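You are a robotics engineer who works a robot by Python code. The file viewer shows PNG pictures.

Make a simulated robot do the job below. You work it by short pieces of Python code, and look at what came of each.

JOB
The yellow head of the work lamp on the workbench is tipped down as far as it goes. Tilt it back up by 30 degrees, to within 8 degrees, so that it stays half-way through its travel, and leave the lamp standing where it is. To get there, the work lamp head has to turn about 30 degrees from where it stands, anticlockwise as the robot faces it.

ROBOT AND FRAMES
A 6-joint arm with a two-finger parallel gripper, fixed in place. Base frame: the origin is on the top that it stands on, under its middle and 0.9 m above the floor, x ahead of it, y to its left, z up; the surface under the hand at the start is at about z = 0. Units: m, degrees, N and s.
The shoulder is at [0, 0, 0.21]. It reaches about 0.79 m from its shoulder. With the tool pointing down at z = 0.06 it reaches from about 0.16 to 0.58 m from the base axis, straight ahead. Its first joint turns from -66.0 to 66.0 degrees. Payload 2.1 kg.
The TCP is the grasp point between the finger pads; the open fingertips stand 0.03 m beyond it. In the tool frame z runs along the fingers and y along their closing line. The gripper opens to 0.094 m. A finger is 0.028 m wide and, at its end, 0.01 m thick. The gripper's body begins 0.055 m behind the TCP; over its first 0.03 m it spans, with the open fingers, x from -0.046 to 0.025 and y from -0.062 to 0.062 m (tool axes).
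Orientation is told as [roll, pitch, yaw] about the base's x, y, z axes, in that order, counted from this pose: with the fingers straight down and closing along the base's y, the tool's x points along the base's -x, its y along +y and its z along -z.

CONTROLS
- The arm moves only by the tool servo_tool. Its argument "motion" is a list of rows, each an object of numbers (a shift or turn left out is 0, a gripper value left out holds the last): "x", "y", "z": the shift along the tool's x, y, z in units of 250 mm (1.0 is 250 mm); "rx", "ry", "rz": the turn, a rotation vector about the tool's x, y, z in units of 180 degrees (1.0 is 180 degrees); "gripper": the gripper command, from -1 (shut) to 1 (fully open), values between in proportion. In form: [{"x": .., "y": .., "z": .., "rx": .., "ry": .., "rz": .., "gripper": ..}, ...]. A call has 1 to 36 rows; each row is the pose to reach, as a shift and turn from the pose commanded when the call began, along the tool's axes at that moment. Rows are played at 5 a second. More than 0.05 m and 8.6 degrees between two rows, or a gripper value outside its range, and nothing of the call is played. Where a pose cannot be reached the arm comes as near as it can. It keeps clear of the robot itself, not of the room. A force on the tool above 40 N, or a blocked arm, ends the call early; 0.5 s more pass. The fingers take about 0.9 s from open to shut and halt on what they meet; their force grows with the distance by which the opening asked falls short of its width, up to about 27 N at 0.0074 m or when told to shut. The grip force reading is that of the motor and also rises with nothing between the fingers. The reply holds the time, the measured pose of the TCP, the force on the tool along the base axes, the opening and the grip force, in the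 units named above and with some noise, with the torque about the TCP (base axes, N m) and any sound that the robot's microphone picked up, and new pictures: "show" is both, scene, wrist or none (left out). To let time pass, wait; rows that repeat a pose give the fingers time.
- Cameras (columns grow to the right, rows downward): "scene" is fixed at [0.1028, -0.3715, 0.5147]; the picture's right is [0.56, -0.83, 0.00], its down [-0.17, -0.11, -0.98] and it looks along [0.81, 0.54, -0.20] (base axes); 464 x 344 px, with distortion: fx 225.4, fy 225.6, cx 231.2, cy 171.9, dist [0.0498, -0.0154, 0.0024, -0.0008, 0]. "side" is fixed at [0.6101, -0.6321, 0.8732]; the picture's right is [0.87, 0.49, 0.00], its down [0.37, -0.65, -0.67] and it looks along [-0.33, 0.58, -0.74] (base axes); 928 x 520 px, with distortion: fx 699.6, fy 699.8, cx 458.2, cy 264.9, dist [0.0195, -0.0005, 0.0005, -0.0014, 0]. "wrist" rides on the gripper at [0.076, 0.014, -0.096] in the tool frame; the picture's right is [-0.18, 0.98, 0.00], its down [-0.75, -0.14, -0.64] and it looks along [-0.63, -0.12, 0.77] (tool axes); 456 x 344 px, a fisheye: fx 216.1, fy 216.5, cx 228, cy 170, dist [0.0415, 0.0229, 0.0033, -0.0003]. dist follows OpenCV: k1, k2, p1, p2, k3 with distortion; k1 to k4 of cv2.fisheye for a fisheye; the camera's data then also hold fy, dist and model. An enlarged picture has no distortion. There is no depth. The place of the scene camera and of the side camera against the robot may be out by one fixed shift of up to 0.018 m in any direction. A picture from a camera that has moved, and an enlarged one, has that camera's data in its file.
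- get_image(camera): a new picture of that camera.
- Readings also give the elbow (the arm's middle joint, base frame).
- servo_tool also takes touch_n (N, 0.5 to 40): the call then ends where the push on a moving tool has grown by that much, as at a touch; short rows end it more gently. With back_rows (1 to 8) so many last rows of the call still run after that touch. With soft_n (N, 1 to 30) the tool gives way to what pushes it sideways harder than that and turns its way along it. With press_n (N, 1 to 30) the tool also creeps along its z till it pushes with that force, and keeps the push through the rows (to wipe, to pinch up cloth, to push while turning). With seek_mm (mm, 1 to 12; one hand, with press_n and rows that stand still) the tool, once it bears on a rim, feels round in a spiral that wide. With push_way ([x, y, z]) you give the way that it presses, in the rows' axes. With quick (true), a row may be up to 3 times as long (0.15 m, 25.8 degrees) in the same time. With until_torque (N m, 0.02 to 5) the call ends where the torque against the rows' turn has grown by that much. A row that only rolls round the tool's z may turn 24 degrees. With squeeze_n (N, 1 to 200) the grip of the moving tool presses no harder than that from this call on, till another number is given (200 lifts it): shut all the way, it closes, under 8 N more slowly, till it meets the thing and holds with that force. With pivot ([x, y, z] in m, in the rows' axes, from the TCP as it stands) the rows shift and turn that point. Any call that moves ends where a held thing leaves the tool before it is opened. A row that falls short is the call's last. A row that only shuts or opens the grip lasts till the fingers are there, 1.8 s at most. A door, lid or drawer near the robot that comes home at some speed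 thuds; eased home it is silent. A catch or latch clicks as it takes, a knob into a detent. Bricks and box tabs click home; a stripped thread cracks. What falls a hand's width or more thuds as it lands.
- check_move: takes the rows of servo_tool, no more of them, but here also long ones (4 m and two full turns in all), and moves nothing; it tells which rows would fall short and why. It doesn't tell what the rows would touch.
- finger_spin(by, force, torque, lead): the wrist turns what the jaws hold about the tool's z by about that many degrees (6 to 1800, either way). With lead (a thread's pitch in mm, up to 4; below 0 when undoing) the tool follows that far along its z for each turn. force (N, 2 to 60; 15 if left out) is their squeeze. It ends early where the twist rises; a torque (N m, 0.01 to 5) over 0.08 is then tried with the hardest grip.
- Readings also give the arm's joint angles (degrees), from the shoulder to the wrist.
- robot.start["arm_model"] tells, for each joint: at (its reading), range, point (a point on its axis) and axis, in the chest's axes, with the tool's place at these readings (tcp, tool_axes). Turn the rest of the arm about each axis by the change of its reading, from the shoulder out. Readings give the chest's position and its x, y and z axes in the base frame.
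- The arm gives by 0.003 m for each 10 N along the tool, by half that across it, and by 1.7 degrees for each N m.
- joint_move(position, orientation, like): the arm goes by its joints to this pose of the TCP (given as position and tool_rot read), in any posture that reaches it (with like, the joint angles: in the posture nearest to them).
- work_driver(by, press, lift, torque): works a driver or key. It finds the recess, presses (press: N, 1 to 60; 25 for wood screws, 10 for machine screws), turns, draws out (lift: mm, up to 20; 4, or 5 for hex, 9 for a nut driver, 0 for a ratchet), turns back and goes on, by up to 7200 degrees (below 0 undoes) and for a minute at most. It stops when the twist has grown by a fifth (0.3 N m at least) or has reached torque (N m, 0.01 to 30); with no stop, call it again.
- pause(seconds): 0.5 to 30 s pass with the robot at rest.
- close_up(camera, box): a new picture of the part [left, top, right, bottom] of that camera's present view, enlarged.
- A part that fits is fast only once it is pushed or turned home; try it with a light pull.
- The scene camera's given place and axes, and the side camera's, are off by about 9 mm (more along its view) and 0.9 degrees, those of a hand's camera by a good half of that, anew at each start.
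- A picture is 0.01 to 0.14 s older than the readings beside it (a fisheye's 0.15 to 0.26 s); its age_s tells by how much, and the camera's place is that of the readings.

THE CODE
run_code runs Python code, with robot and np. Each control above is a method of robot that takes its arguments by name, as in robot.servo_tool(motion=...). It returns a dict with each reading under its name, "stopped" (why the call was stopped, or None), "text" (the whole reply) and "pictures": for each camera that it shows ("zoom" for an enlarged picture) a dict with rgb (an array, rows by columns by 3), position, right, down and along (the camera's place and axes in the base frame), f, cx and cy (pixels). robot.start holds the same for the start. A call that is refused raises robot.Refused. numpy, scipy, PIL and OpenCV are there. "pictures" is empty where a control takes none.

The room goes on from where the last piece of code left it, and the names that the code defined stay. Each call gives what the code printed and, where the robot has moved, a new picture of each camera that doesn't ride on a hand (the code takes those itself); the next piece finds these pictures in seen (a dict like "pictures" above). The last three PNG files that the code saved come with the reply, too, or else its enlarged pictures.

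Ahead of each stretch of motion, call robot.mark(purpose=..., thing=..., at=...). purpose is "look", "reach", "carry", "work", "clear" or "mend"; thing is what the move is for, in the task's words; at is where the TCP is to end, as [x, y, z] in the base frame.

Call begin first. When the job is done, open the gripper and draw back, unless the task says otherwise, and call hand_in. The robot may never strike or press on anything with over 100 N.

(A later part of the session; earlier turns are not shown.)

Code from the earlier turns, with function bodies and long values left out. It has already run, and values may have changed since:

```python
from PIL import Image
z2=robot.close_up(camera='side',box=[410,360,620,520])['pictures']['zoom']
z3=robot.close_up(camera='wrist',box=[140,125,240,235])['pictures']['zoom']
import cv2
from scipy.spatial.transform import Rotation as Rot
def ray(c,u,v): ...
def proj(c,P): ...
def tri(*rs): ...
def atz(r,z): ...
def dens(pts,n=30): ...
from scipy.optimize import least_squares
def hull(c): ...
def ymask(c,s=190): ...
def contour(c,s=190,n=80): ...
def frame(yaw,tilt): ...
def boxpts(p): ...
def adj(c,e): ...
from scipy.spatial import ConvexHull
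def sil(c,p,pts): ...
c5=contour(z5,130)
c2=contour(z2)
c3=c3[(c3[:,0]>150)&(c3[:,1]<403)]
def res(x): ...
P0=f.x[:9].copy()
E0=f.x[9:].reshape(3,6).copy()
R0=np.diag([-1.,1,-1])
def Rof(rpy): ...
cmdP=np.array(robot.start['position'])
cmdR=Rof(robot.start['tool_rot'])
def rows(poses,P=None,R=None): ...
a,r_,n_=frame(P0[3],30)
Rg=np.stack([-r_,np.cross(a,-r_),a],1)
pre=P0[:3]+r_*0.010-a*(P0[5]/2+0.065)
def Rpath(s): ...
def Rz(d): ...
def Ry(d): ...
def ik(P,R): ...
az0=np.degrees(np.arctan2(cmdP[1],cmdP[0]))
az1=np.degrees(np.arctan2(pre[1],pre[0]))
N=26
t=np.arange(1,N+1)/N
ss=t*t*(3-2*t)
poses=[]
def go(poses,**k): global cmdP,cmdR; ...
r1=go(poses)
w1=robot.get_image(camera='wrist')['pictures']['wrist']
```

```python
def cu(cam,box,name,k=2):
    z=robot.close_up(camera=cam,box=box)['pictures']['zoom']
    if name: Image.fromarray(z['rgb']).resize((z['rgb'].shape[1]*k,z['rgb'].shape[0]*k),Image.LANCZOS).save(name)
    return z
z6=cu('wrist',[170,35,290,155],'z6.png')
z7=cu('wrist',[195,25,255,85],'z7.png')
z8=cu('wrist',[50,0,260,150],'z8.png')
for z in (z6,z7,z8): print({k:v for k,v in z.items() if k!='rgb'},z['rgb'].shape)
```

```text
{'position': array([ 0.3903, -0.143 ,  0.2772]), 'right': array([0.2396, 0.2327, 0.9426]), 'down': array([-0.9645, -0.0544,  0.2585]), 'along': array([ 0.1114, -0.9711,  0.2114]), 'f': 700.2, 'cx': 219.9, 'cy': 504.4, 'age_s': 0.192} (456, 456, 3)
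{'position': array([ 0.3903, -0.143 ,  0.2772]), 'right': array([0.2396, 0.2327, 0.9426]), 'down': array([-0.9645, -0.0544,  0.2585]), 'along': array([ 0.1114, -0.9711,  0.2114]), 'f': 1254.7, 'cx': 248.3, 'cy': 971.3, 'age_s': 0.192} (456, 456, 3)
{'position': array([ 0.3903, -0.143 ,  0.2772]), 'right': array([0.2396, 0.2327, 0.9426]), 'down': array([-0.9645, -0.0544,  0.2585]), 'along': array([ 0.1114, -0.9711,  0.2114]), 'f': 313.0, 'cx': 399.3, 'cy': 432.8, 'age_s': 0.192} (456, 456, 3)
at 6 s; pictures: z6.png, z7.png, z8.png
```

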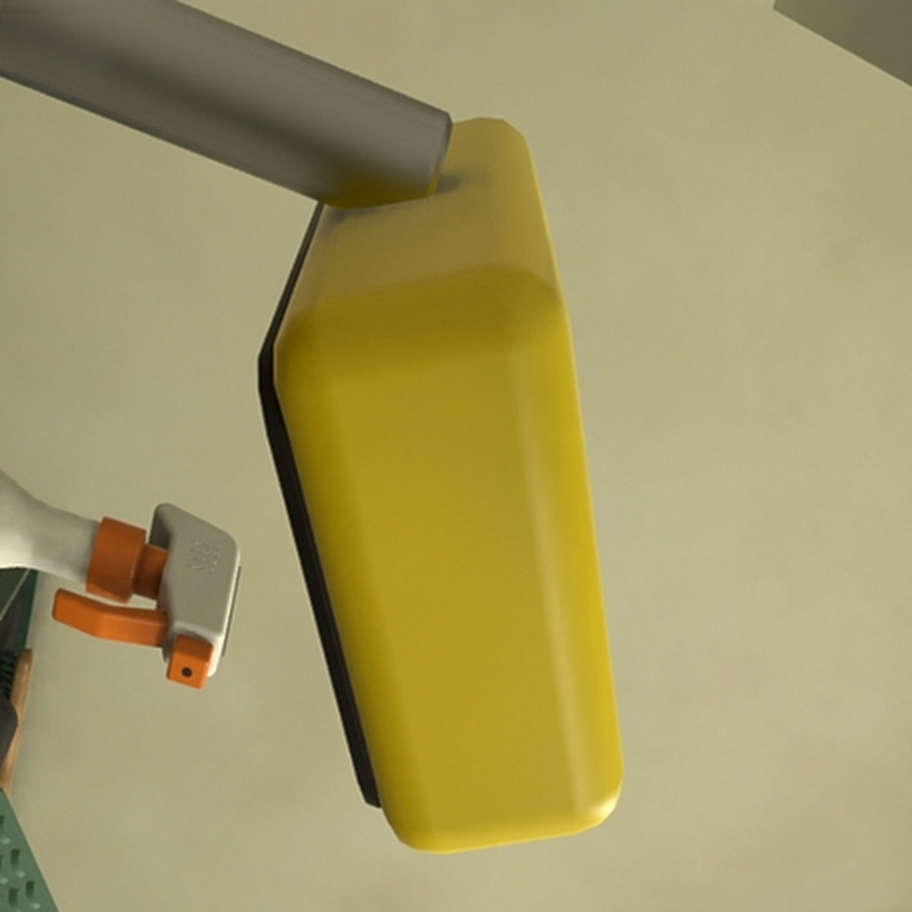

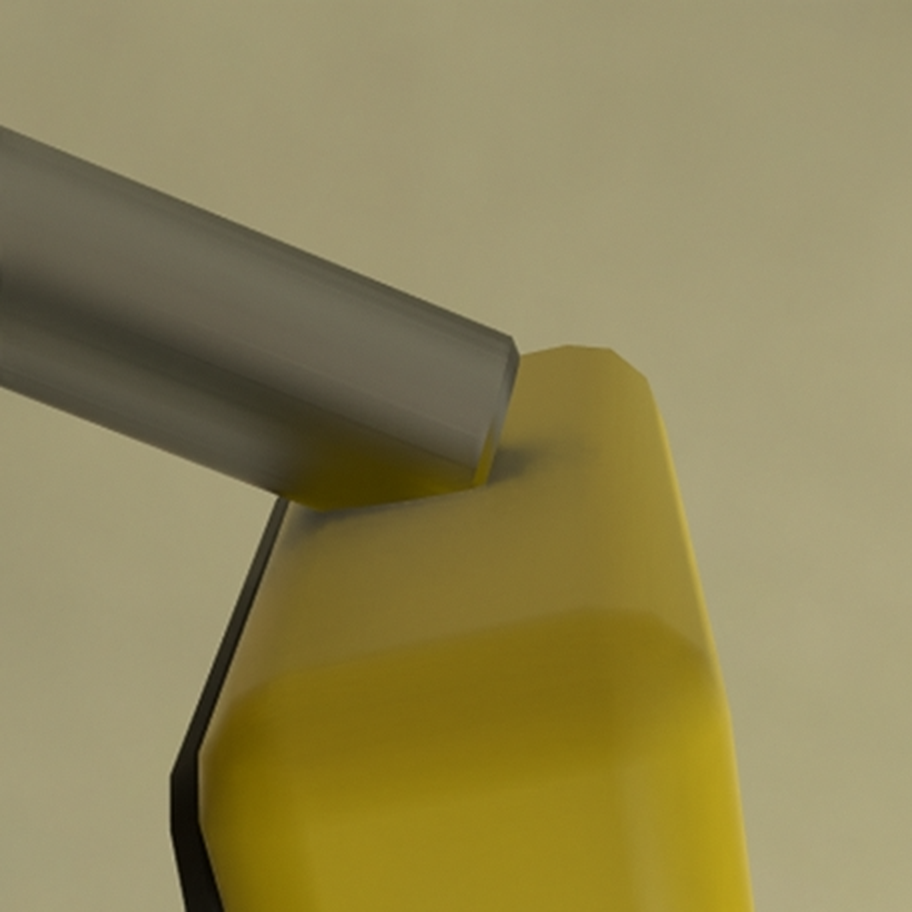

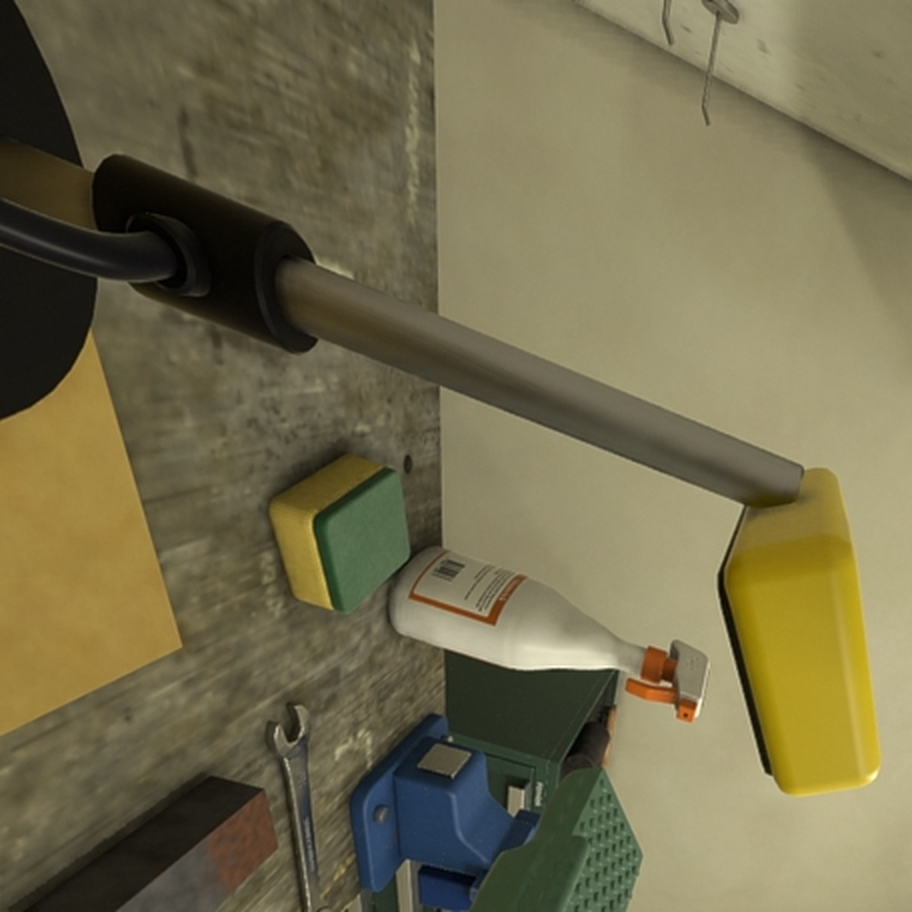

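```python
Rt1=Rof(r1['tool_rot']);Pt1=np.array(r1['position'])
tips=np.array([[x,y,.03] for y in(-.047,.047) for x in(.014,-.014)])
print(proj(w1,Pt1+tips@Rt1.T)*2)
z9=cu('wrist',[135,90,335,240],None)
z10=cu('scene',[230,210,330,330],None)
z11=cu('side',[390,270,540,410],None)
for z,nm in((z9,'z9.png'),(z10,'z10.png'),(z11,'z11.png')):
    k=2 if z['rgb'].shape[1]<600 else 1
    im=cv2.resize(z['rgb'],None,fx=k,fy=k,interpolation=cv2.INTER_CUBIC)
    q=proj(z,Pt1+tips@Rt1.T)*k;print(q)
    for p in q:cv2.circle(im,tuple(int(v) for v in p),3,(255,0,0),-1)
    Image.fromarray(im).save(nm)
h=cv2.cvtColor(z6['rgb'],cv2.COLOR_RGB2HSV);print(h[70,245],h[115,170],h[50,300],h[250,230],h[95,185])
```

```text
[[315.5753 269.3919]
 [342.434  331.6583]
 [593.623  222.4436]
 [594.0941 293.4809]]
[[120.2511 329.8604]
 [181.9528 462.5912]
 [716.4024 226.7719]
 [711.9559 381.6302]]
[[588.3577 501.9833]
 [640.9857 523.2226]
 [526.535  133.5547]
 [570.3668 126.0623]]
[[438.0335 416.9521]
 [352.4389 409.4903]
 [615.2765 205.5472]
 [526.8536 192.6817]]
[ 24 157 141] [ 23 152 116] [ 25  67 174] [ 25 202 172] [ 25 248  69]
at 6 s; pictures: z9.png, z10.png, z11.png
```

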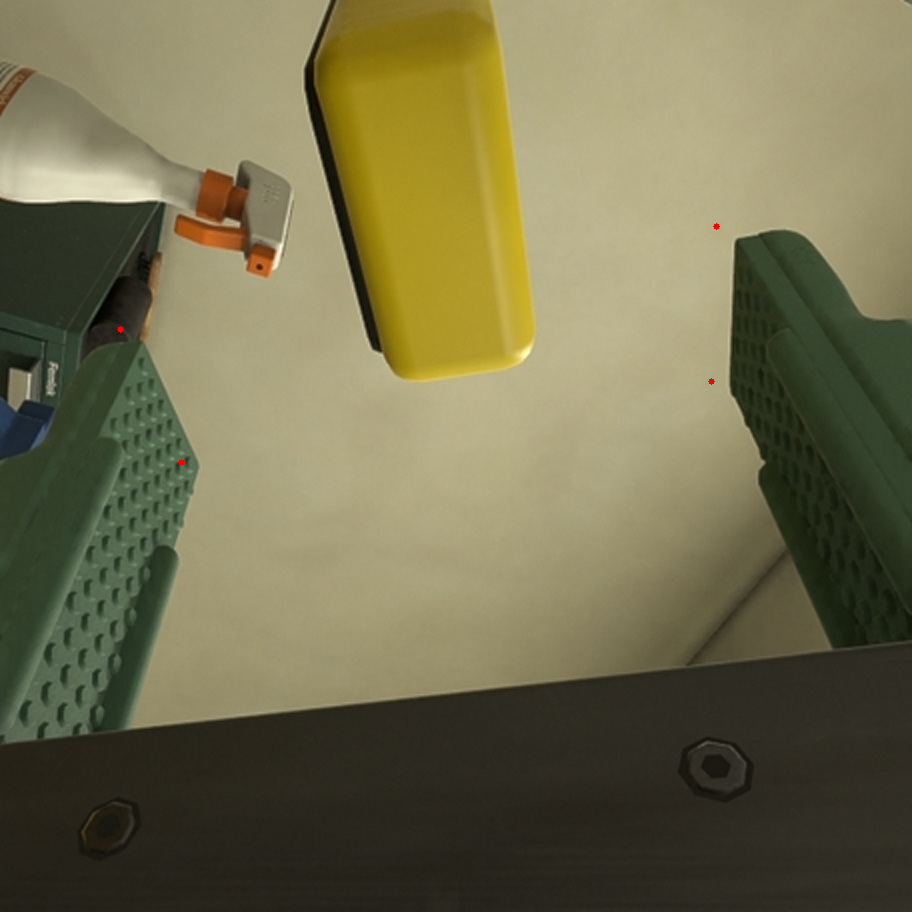

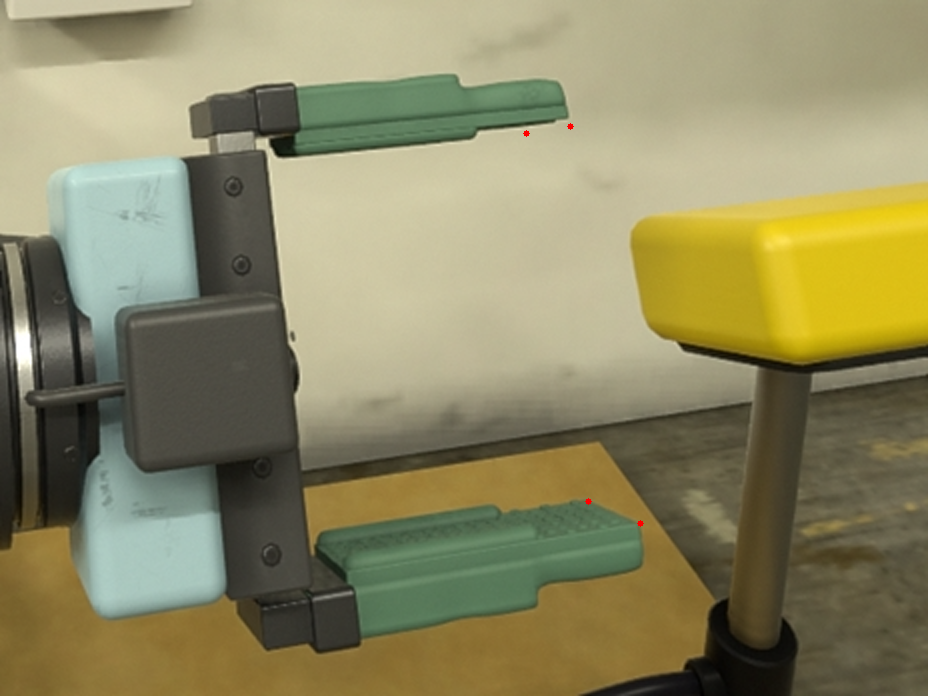

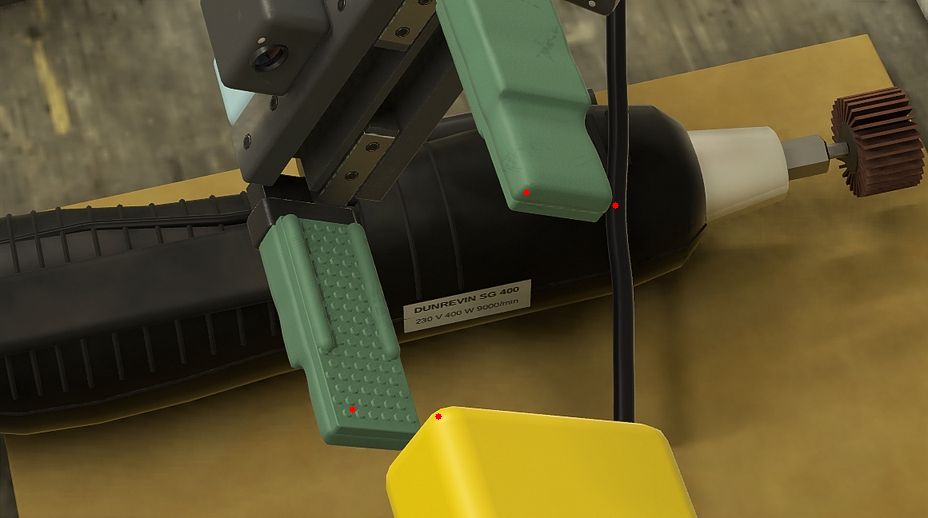

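```python
Rt0=Rof(robot.start['tool_rot'])
def adjw(c,e,Rt): return adj(c,np.r_[Rt@e[:3],Rt@e[3:]])
c6=contour(z6,115,120);c6=c6[~((c6[:,1]<110)&(c6[:,0]<232))]
t9=np.array([(141,341),(199,466),(736,239),(731,388)])/2-.25
t10=np.array([(589,502),(640,526),(569,118)])/2-.25
t11=np.array([(336,428),(598,221),(511,208)],float)
pe={'z7':[(0,126),(510,336),(0,385),(278,494)],'z8':[(310,263),(800,463),(300,330),(745,503)],'z6':[(180,0),(0,77)],'z4':[(390,0),(516,0),(353,340),(471,370)],'z5':[(260,430),(341,432),(232,690),(315,690)],'z3':[(420,470),(467,480),(379,650),(431,650)]}
def res(x):
    p=x[:9];es=x[9:27].reshape(3,6);px,py,pz,pr,hw,hy=x[27:]
    C=dict(z2=adj(z2,es[1]),z11=adj(z11,es[1]),z3=adjw(z3,es[2],Rt0))
    for k in('z4','z5','z10'):C[k]=adj(globals()[k],es[0])
    for k in('z6','z7','z8','z9'):C[k]=adjw(globals()[k],es[2],Rt1)
    o=[(sil(C['z5'],p,c5)+.5)/2,(sil(C['z2'],p,c2)+.5)/2,(sil(C['z3'],p,c3)+.5)/5,(sil(C['z6'],p,c6)+.5)/2]
    T=Pt1+np.array([[x_,y_,.03] for y_ in(-hy,hy) for x_ in(hw,-hw)])@Rt1.T
    o+=[(proj(C['z9'],T)-t9).ravel()/1,(proj(C['z10'],T[[0,1,3]])-t10).ravel()/1.5,(proj(C['z11'],T[1:])-t11).ravel()/2.5]
    for k,v in pe.items():
        for u in v:
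            O,d=ray(C[k],u[0]/2-.25,u[1]/2-.25);d=d[:2]/np.linalg.norm(d[:2]);q=np.array([px,py])-O[:2]
            o.append([(abs(d[0]*q[1]-d[1]*q[0])-pr)/(.002 if k=='z3' else .0005)])
    o.append([(proj(C['z7'],[px,py,pz])[0]-np.array([493,463])/2)@[.96,.28]/2])
    sg=np.array([.007]*3+[.6]*3)
    o+=[es[0]/sg,es[1]/sg,es[2]/sg*2,[(hw-.014)/.001,(hy-.047)/.001]]
    return np.concatenate(o)
x0=np.r_[P0,E0[:2].ravel(),np.zeros(6),.524,-.32,.28,.009,.014,.047]
f=least_squares(res,x0,x_scale=np.r_[[.01]*3,1,1,[.01]*4,np.tile([.01]*3+[1]*3,3),[.01]*6],loss='soft_l1')
sdv=np.sqrt(np.diag(np.linalg.inv(f.jac.T@f.jac)))
P1=f.x[:9].copy();E1=f.x[9:27].reshape(3,6).copy();post=f.x[27:30].copy()
print(P1,f.cost);print(E1);print(f.x[27:]);print(sdv[:9],sdv[27:])
a,r_,n_=frame(P1[3],P1[4]);print('edge',P1[:3]-r_*P1[6]/2,'centre-post in a,r,n',np.stack([a,r_,n_])@(P1[:3]-post))
print('centre in tool',Rt1.T@(P1[:3]-Pt1))
print(f.fun[-64:].round(1))
```

```text
[  0.498   -0.3471   0.3005 -45.0694  29.8484   0.1183   0.0741   0.0344   0.0087] 17.820458488935284
[[ 0.0095  0.0048 -0.0002 -0.4393  0.9259 -0.3566]
 [ 0.0043  0.0053  0.0009  0.2362 -0.1427  0.5633]
 [ 0.0017 -0.0017 -0.0006  0.235   0.1958  0.2788]]
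[ 0.5217 -0.3225  0.2846  0.0078  0.0135  0.0474]
[0.0007 0.0008 0.0002 0.2509 0.2088 0.0011 0.0008 0.0003 0.0005] [0.001  0.0009 0.0005 0.0001 0.0002 0.0004]
edge [ 0.5207 -0.3244  0.2821] centre-post in a,r,n [ 0.0007  0.0376 -0.0032]
centre in tool [0.0061 0.001  0.1256]
[ 0.2 -0.2  0.3 -0.4  0.9  0.  -0.3 -0.2 -0.9 -0.3 -0.4  0.2 -0.8 -0.3 -0.8 -0.8 -1.  -0.5  0.4 -0.1  0.4 -0.3 -0.2  0.1  0.1 -0.7  0.4 -0.2 -0.9
  0.2  0.3  0.5  0.   0.8 -0.4 -0.3  0.  -0.2  1.7  0.   0.1 -0.3  0.1  0.   1.4  0.7 -0.  -0.7  1.5 -0.6  0.6  0.8  0.1  0.4 -0.2  0.9  0.5 -0.5
 -0.2  0.8  0.7  0.9 -0.5  0.4]
at 6 s; pictures: none, as the robot has not moved
```

```python
cmdP,cmdR=Pt1.copy(),Rt1.copy()
a,r_,n_=frame(P1[3],P1[4])
H=np.array([post[0],post[1],0.282])
Rg=np.stack([-r_,np.cross(a,-r_),a],1)
G=P1[:3]+r_*0.009-n_*0.001-a*(P1[5]/2-0.035)
dv=Rot.from_matrix(cmdR.T@Rg).as_rotvec()
N=9;t=np.arange(1,N+1)/N;ss=t*t*(3-2*t)
poses=[(cmdP+(G-cmdP)*s,cmdR@Rot.from_rotvec(dv*s).as_matrix(),1-0.8*tt) for s,tt in zip(ss,t)]
def arc(P,R,deg):
    Q=Rot.from_rotvec(-a*np.radians(deg)).as_matrix();return H+Q@(P-H),Q@R
ck=robot.check_move(motion=rows(poses+[arc(G,Rg,d) for d in(10,20,33)]))['text'];print(ck,G,arc(G,Rg,30))
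assert 'every row' in ck
robot.mark(purpose='reach',thing='yellow head of the work lamp',at=G.tolist())
r2=go(poses)
w2=robot.get_image(camera='wrist')['pictures']['wrist']
r3=go([(G,Rg,-1)])
w3=robot.get_image(camera='wrist')['pictures']['wrist']
Image.fromarray(np.hstack([w2['rgb'],w3['rgb']])).resize((1824,688),Image.LANCZOS).save('w2.png')
```

```text
every row is in reach [ 0.475  -0.3359  0.3041] (array([ 0.4869, -0.3241,  0.3224]), array([[ 0.3556,  0.6122,  0.7062],
       [ 0.3547,  0.6107, -0.708 ],
       [-0.8647,  0.5023, -0.    ]]))
clock: 7.8
position: [0.4753, -0.337, 0.3044]
tool_rot: [90.2, -29.8, -135.3]
wrist_force: [0.1, -0.3, -0.5]
wrist_torque: [-0.01, 0.02, 0.0]
width: 0.0565
grasp_force: 0.2
joint angles: [30.4, 19.8, 0.0, 124.5, -90.5, 14.8, 150.8]
elbow: [0.0752, -0.0416, 0.4456]
joints allow a turn about the tool's z of: [20.0, -320.0]
chest position: [0.0003, 0.0006, 0.2092]
chest axes: [[1.0, 0.0, 0.0], [0.0, 1.0, 0.0], [0.0, 0.0, 1.0]]
clock: 8.8
position: [0.4762, -0.3364, 0.3061]
tool_rot: [90.2, -29.8, -135.3]
wrist_force: [2.2, 0.0, 5.5]
mean force: [0.66, 0.28, 2.93]
wrist_torque: [-0.07, -0.2, -0.09]
width: 0.0394
grasp_force: 26.9
joint angles: [30.3, 19.6, 0.0, 124.1, -90.4, 14.8, 150.5]
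elbow: [0.0732, -0.0434, 0.4451]
joints allow a turn about the tool's z of: [20.0, -320.0]
chest position: [0.0003, 0.0006, 0.2092]
chest axes: [[1.0, 0.0, 0.0001], [0.0, 1.0, -0.0001], [-0.0001, 0.0001, 1.0]]
at 9 s; pictures: scene, side, w2.png
```

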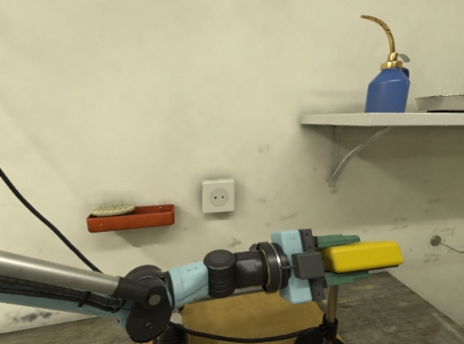

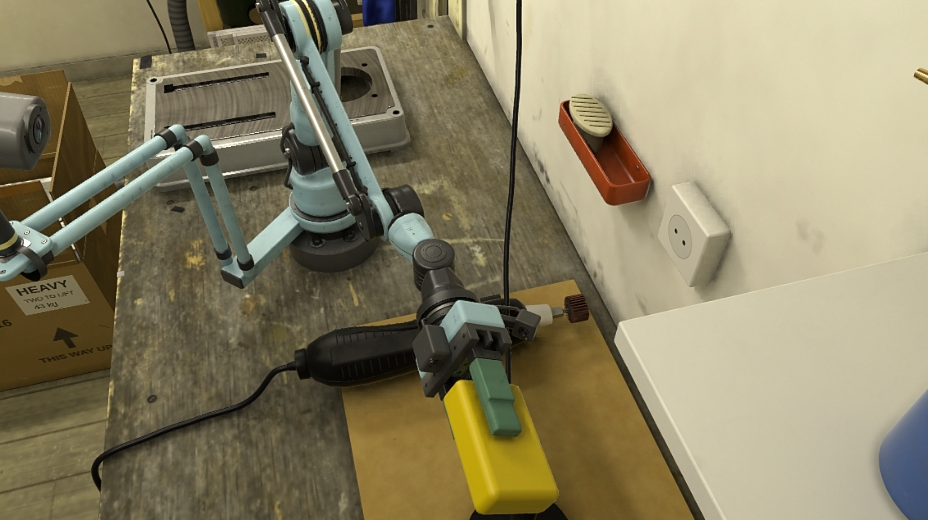

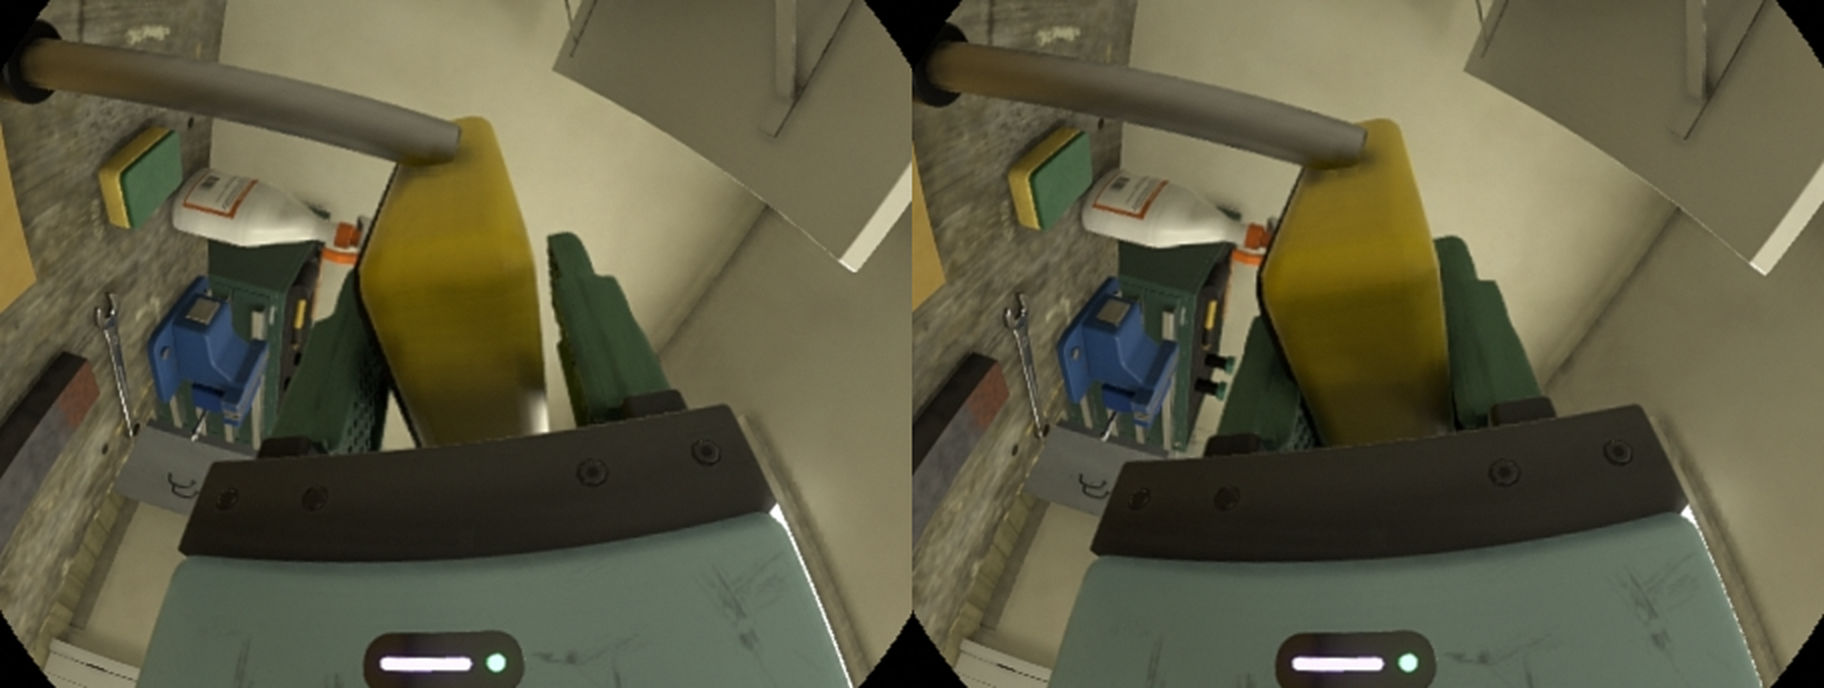

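```python
end=arc(G,Rg,31)
robot.mark(purpose='work',thing='yellow head of the work lamp',at=end[0].tolist())
r4=go([arc(G,Rg,d) for d in(1,3,5.5,8)])
w4=robot.get_image(camera='wrist');print(w4['text']);w4=w4['pictures']['wrist']
def show(c,name,e,Rt=None,k=2):
    c2_=adjw(c,e,Rt) if Rt is not None else adj(c,e)
    im=cv2.resize(c['rgb'],None,fx=k,fy=k,interpolation=cv2.INTER_CUBIC)
    for p in proj(c2_,[[post[0],post[1],z] for z in np.linspace(.1,post[2],10)])*k: cv2.circle(im,tuple(int(v) for v in p),2,(255,0,0),-1)
    Image.fromarray(im).save(name)
show(w4,'w4.png',E1[2],Rof(r4['tool_rot']))
z12=cu('side',[410,360,620,520],'z12.png',1)
```

```text
clock: 10.1
position: [0.478, -0.3349, 0.3111]
tool_rot: [90.2, -37.3, -135.2]
wrist_force: [1.5, -0.1, 3.7]
wrist_torque: [0.2, -0.15, 0.03]
width: 0.0394
grasp_force: 26.9
joint angles: [30.0, 19.1, 0.0, 123.0, -90.5, 15.1, 143.2]
elbow: [0.0689, -0.0383, 0.4475]
joints allow a turn about the tool's z of: [30.0, -310.0]
chest position: [0.0003, 0.0006, 0.2092]
chest axes: [[1.0, 0.0, 0.0], [0.0, 1.0, 0.0], [0.0, 0.0, 1.0]]
taken
at 10 s; pictures: scene, side, w4.png, z12.png
```

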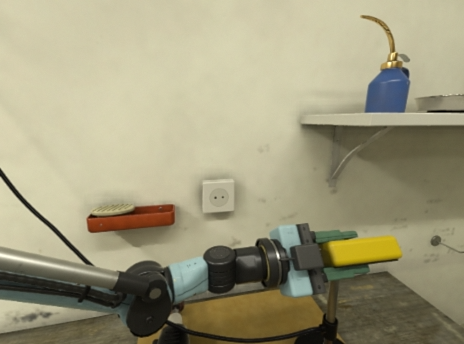

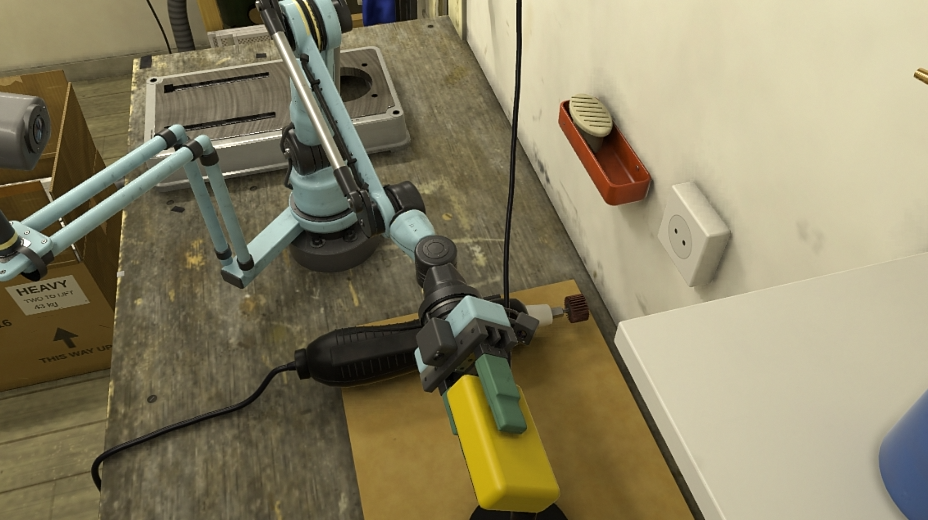

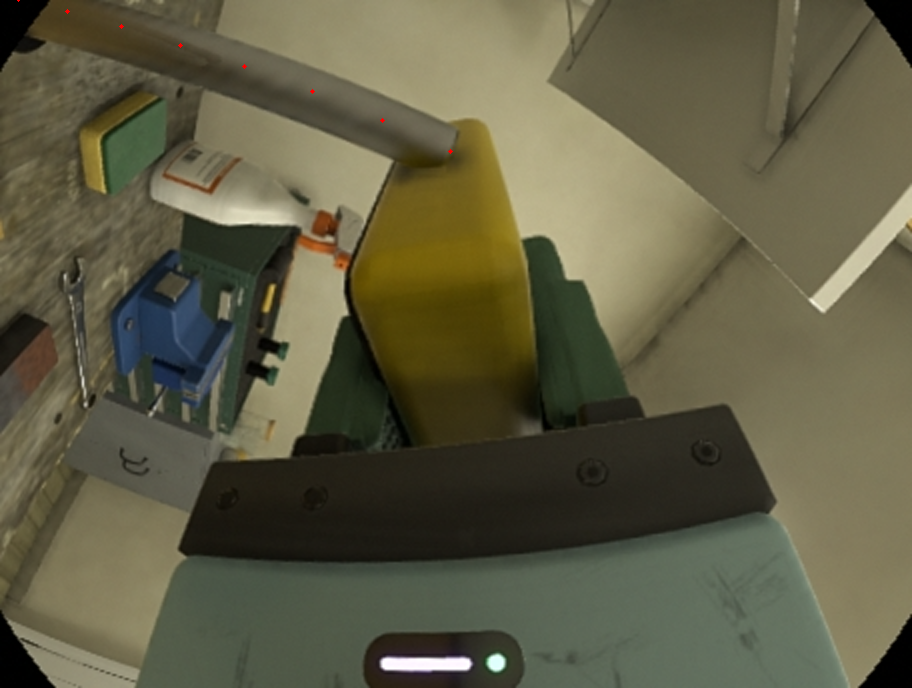

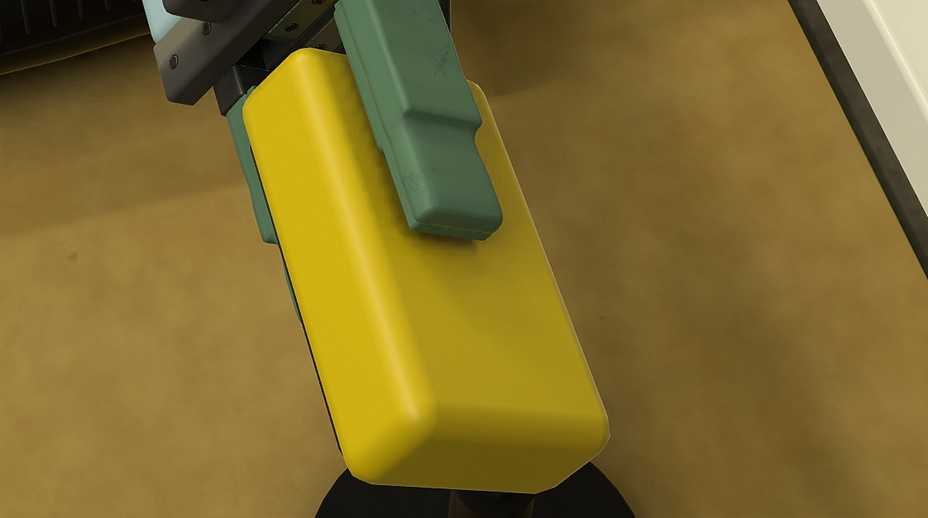

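```python
r5=go([arc(G,Rg,d) for d in(9.5,12,15,18,21,24,27,29.5,30.7)])
w5=robot.get_image(camera='wrist')['pictures']['wrist']
show(w5,'w5.png',E1[2],Rof(r5['tool_rot']))
def over(c,e,tilt,name,k):
    p=P1.copy();Q=Rot.from_rotvec(-a*np.radians(tilt-P1[4])).as_matrix();p[:3]=H+Q@(P1[:3]-H);p[4]=tilt
    q=proj(adj(c,e),boxpts(p))*k;im=cv2.resize(c['rgb'],None,fx=k,fy=k,interpolation=cv2.INTER_CUBIC)
    cv2.polylines(im,[q[ConvexHull(q).vertices].round().astype(np.int32)],True,(255,0,0),1);Image.fromarray(im).save(name)
z13=cu('side',[410,340,650,520],None);over(z13,E1[1],P1[4]+30,'z13.png',1)
z14=cu('scene',[260,200,440,344],None);over(z14,E1[0],P1[4]+30,'z14.png',2)
```

```text
clock: 12.2
position: [0.4872, -0.3256, 0.3236]
tool_rot: [90.3, -60.2, -135.2]
wrist_force: [-3.8, -0.9, 5.9]
wrist_torque: [0.23, -0.08, 0.11]
width: 0.0394
grasp_force: 27.0
joint angles: [28.3, 18.1, 0.0, 119.7, -90.3, 16.8, 120.1]
elbow: [0.0709, -0.0363, 0.4481]
joints allow a turn about the tool's z of: [50.0, -290.0]
chest position: [0.0003, 0.0006, 0.2092]
chest axes: [[1.0, 0.0, 0.0001], [0.0, 1.0, 0.0], [-0.0001, 0.0, 1.0]]
at 12 s; pictures: scene, side, w5.png, z13.png, z14.png
```

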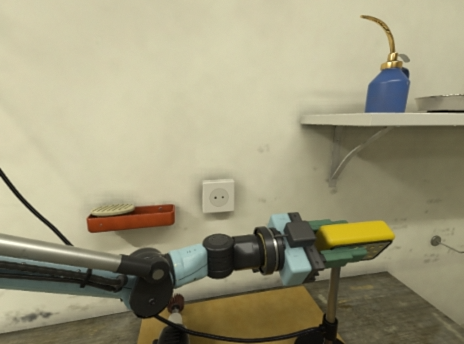

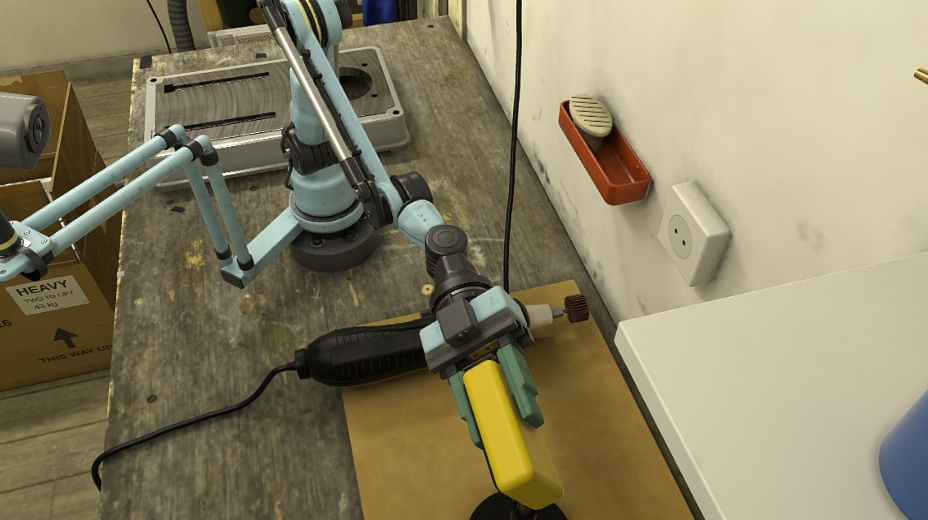

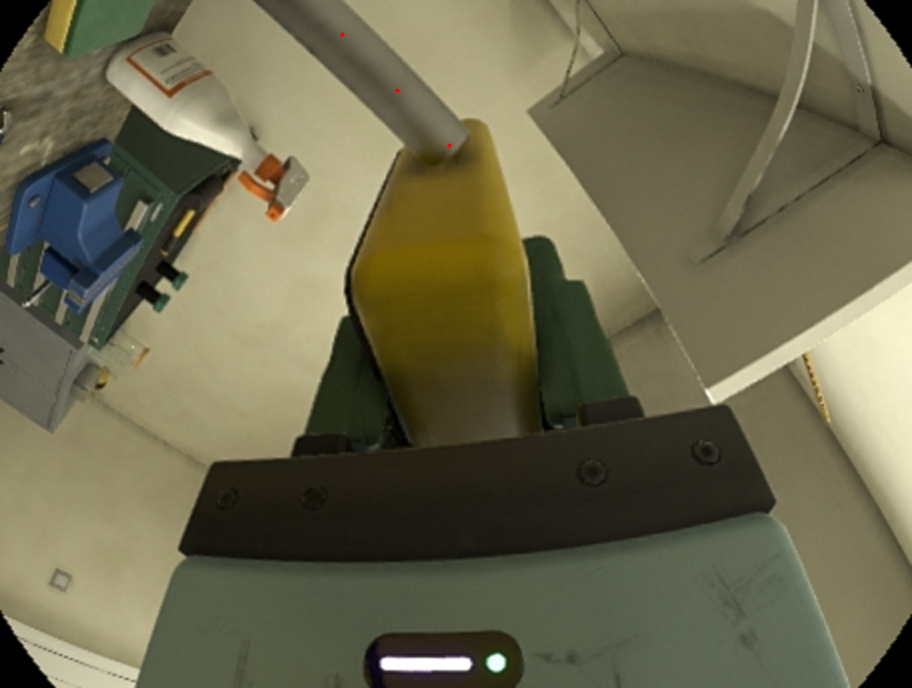

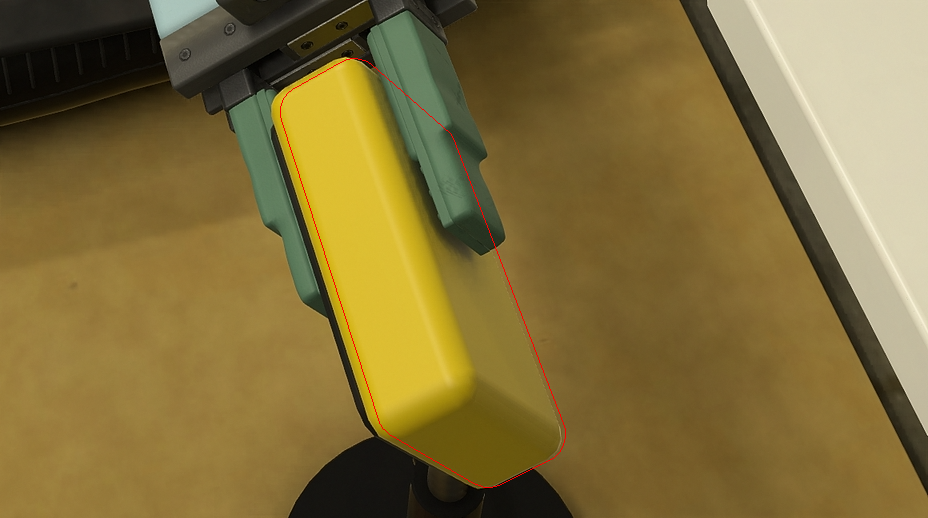

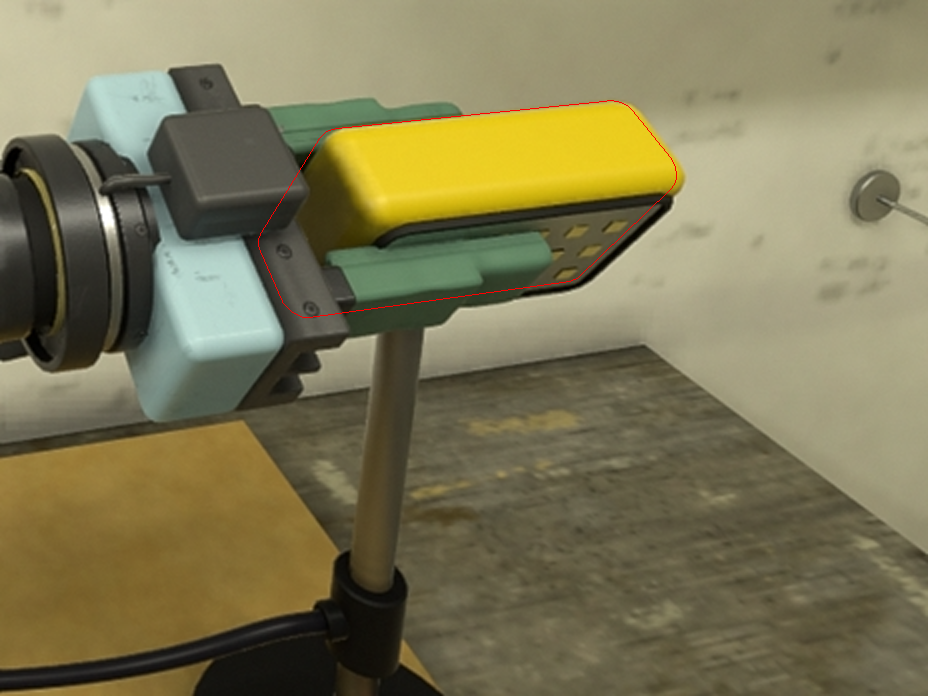

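```python
back=cmdP-a*0.125
ps=[(cmdP,cmdR,0.5)]
N=7;t=np.arange(1,N+1)/N;ss=t*t*(3-2*t)
ps+=[(cmdP+(back-cmdP)*s,cmdR,1) for s in ss]
ck=robot.check_move(motion=rows(ps))['text'];print(ck);assert 'every row' in ck
robot.mark(purpose='clear',thing='yellow head of the work lamp',at=back.tolist())
r6=go(ps)
z15=cu('side',[410,340,650,520],None);over(z15,E1[1],P1[4]+30,'z15.png',1)
z16=cu('scene',[260,200,440,344],None);over(z16,E1[0],P1[4]+30,'z16.png',2)
z17=cu('wrist',[165,20,290,145],'z17.png')
```

```text
every row is in reach
clock: 15.4
position: [0.3997, -0.2369, 0.3223]
tool_rot: [90.3, -60.2, -135.2]
wrist_force: [0.4, 1.5, 0.9]
wrist_torque: [-0.01, 0.01, 0.01]
width: 0.094
grasp_force: 0.1
joint angles: [20.7, -7.3, 0.0, 123.0, -90.3, 24.4, 120.0]
elbow: [-0.0306, 0.0118, 0.4578]
joints allow a turn about the tool's z of: [50.0, -290.0]
chest position: [0.0003, 0.0006, 0.2092]
chest axes: [[1.0, 0.0, 0.0], [0.0, 1.0, 0.0], [0.0, 0.0, 1.0]]
at 15 s; pictures: scene, side, z15.png, z16.png, z17.png
```

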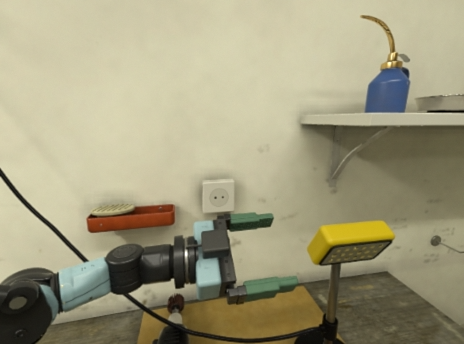

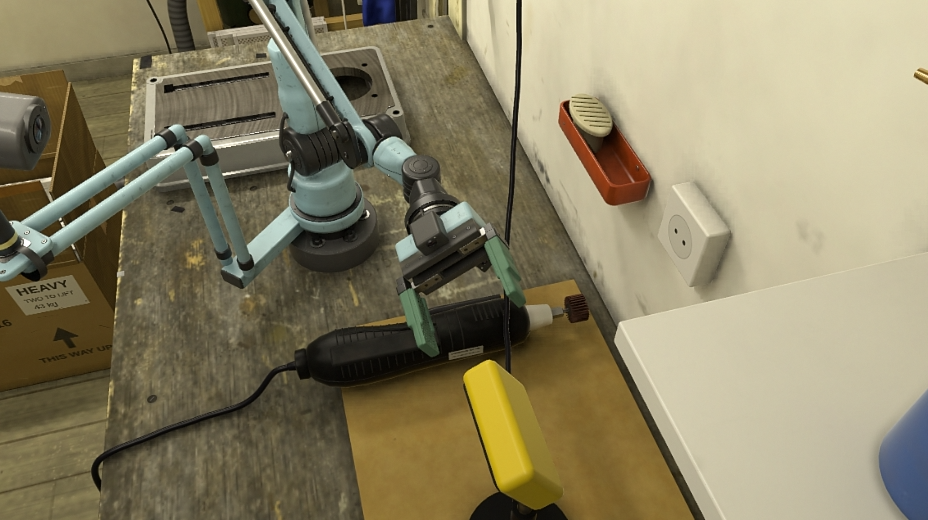

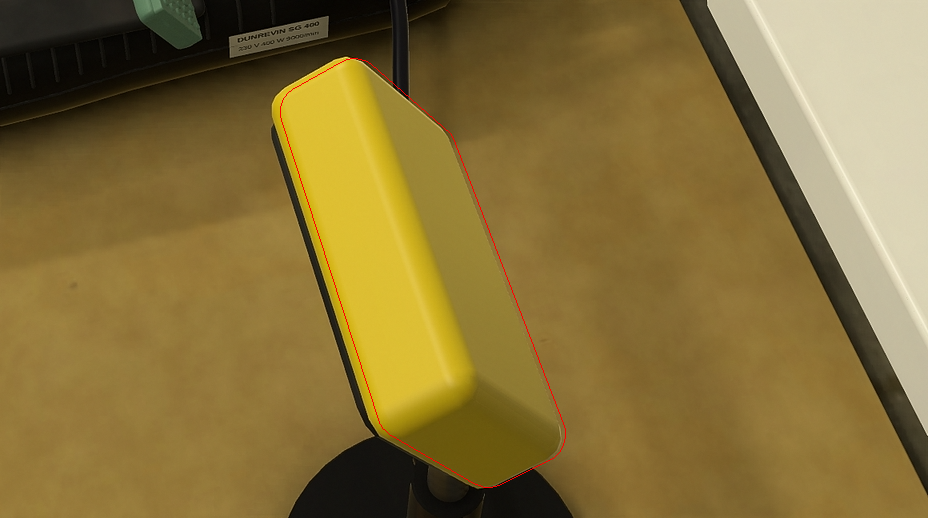

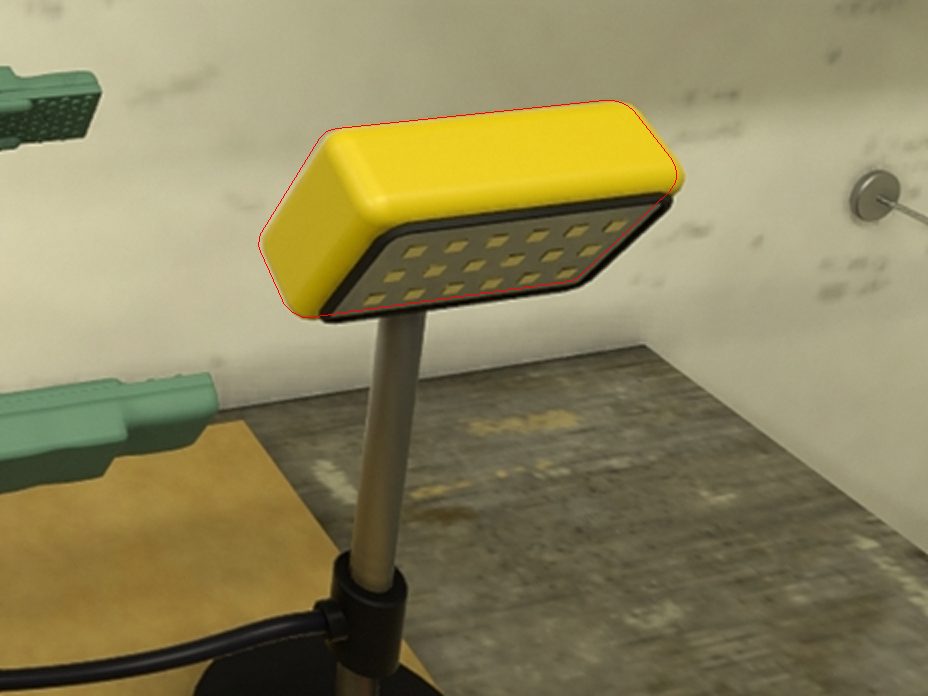

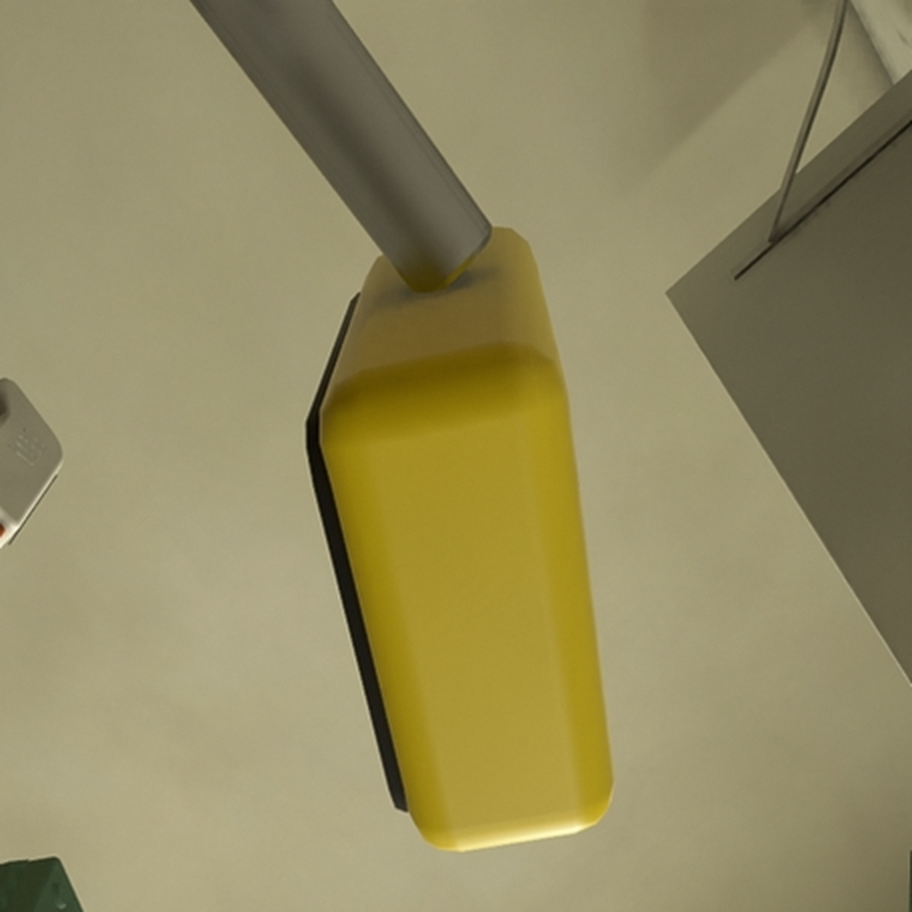

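```python
c17=contour(z17,115,120);c17=c17[~((c17[:,1]<160)&(c17[:,0]<250))]
c16=contour(z16,130,120);c16=c16[(c16[:,0]<150)|(c16[:,1]<90)]
def res2(x):
    p=np.r_[x,P1[5:]]
    return np.r_[sil(adjw(z17,E1[2],Rof(r6['tool_rot'])),p,c17)+.5,sil(adj(z16,E1[0]),p,c16)+.5]
g=least_squares(res2,np.r_[.508,-.337,.315,-45,58],x_scale=[.01]*3+[1,1],loss='soft_l1')
print(g.x,'turn',g.x[4]-P1[4],'rms',g.fun.std())
```

```text
[  0.5048  -0.3387   0.317  -45.0244  59.7425] turn 29.8941400629898 rms 1.0020306025594317
at 15 s; pictures: none, as the robot has not moved
```

Request:
hand_in()

```text
Handed in.
```

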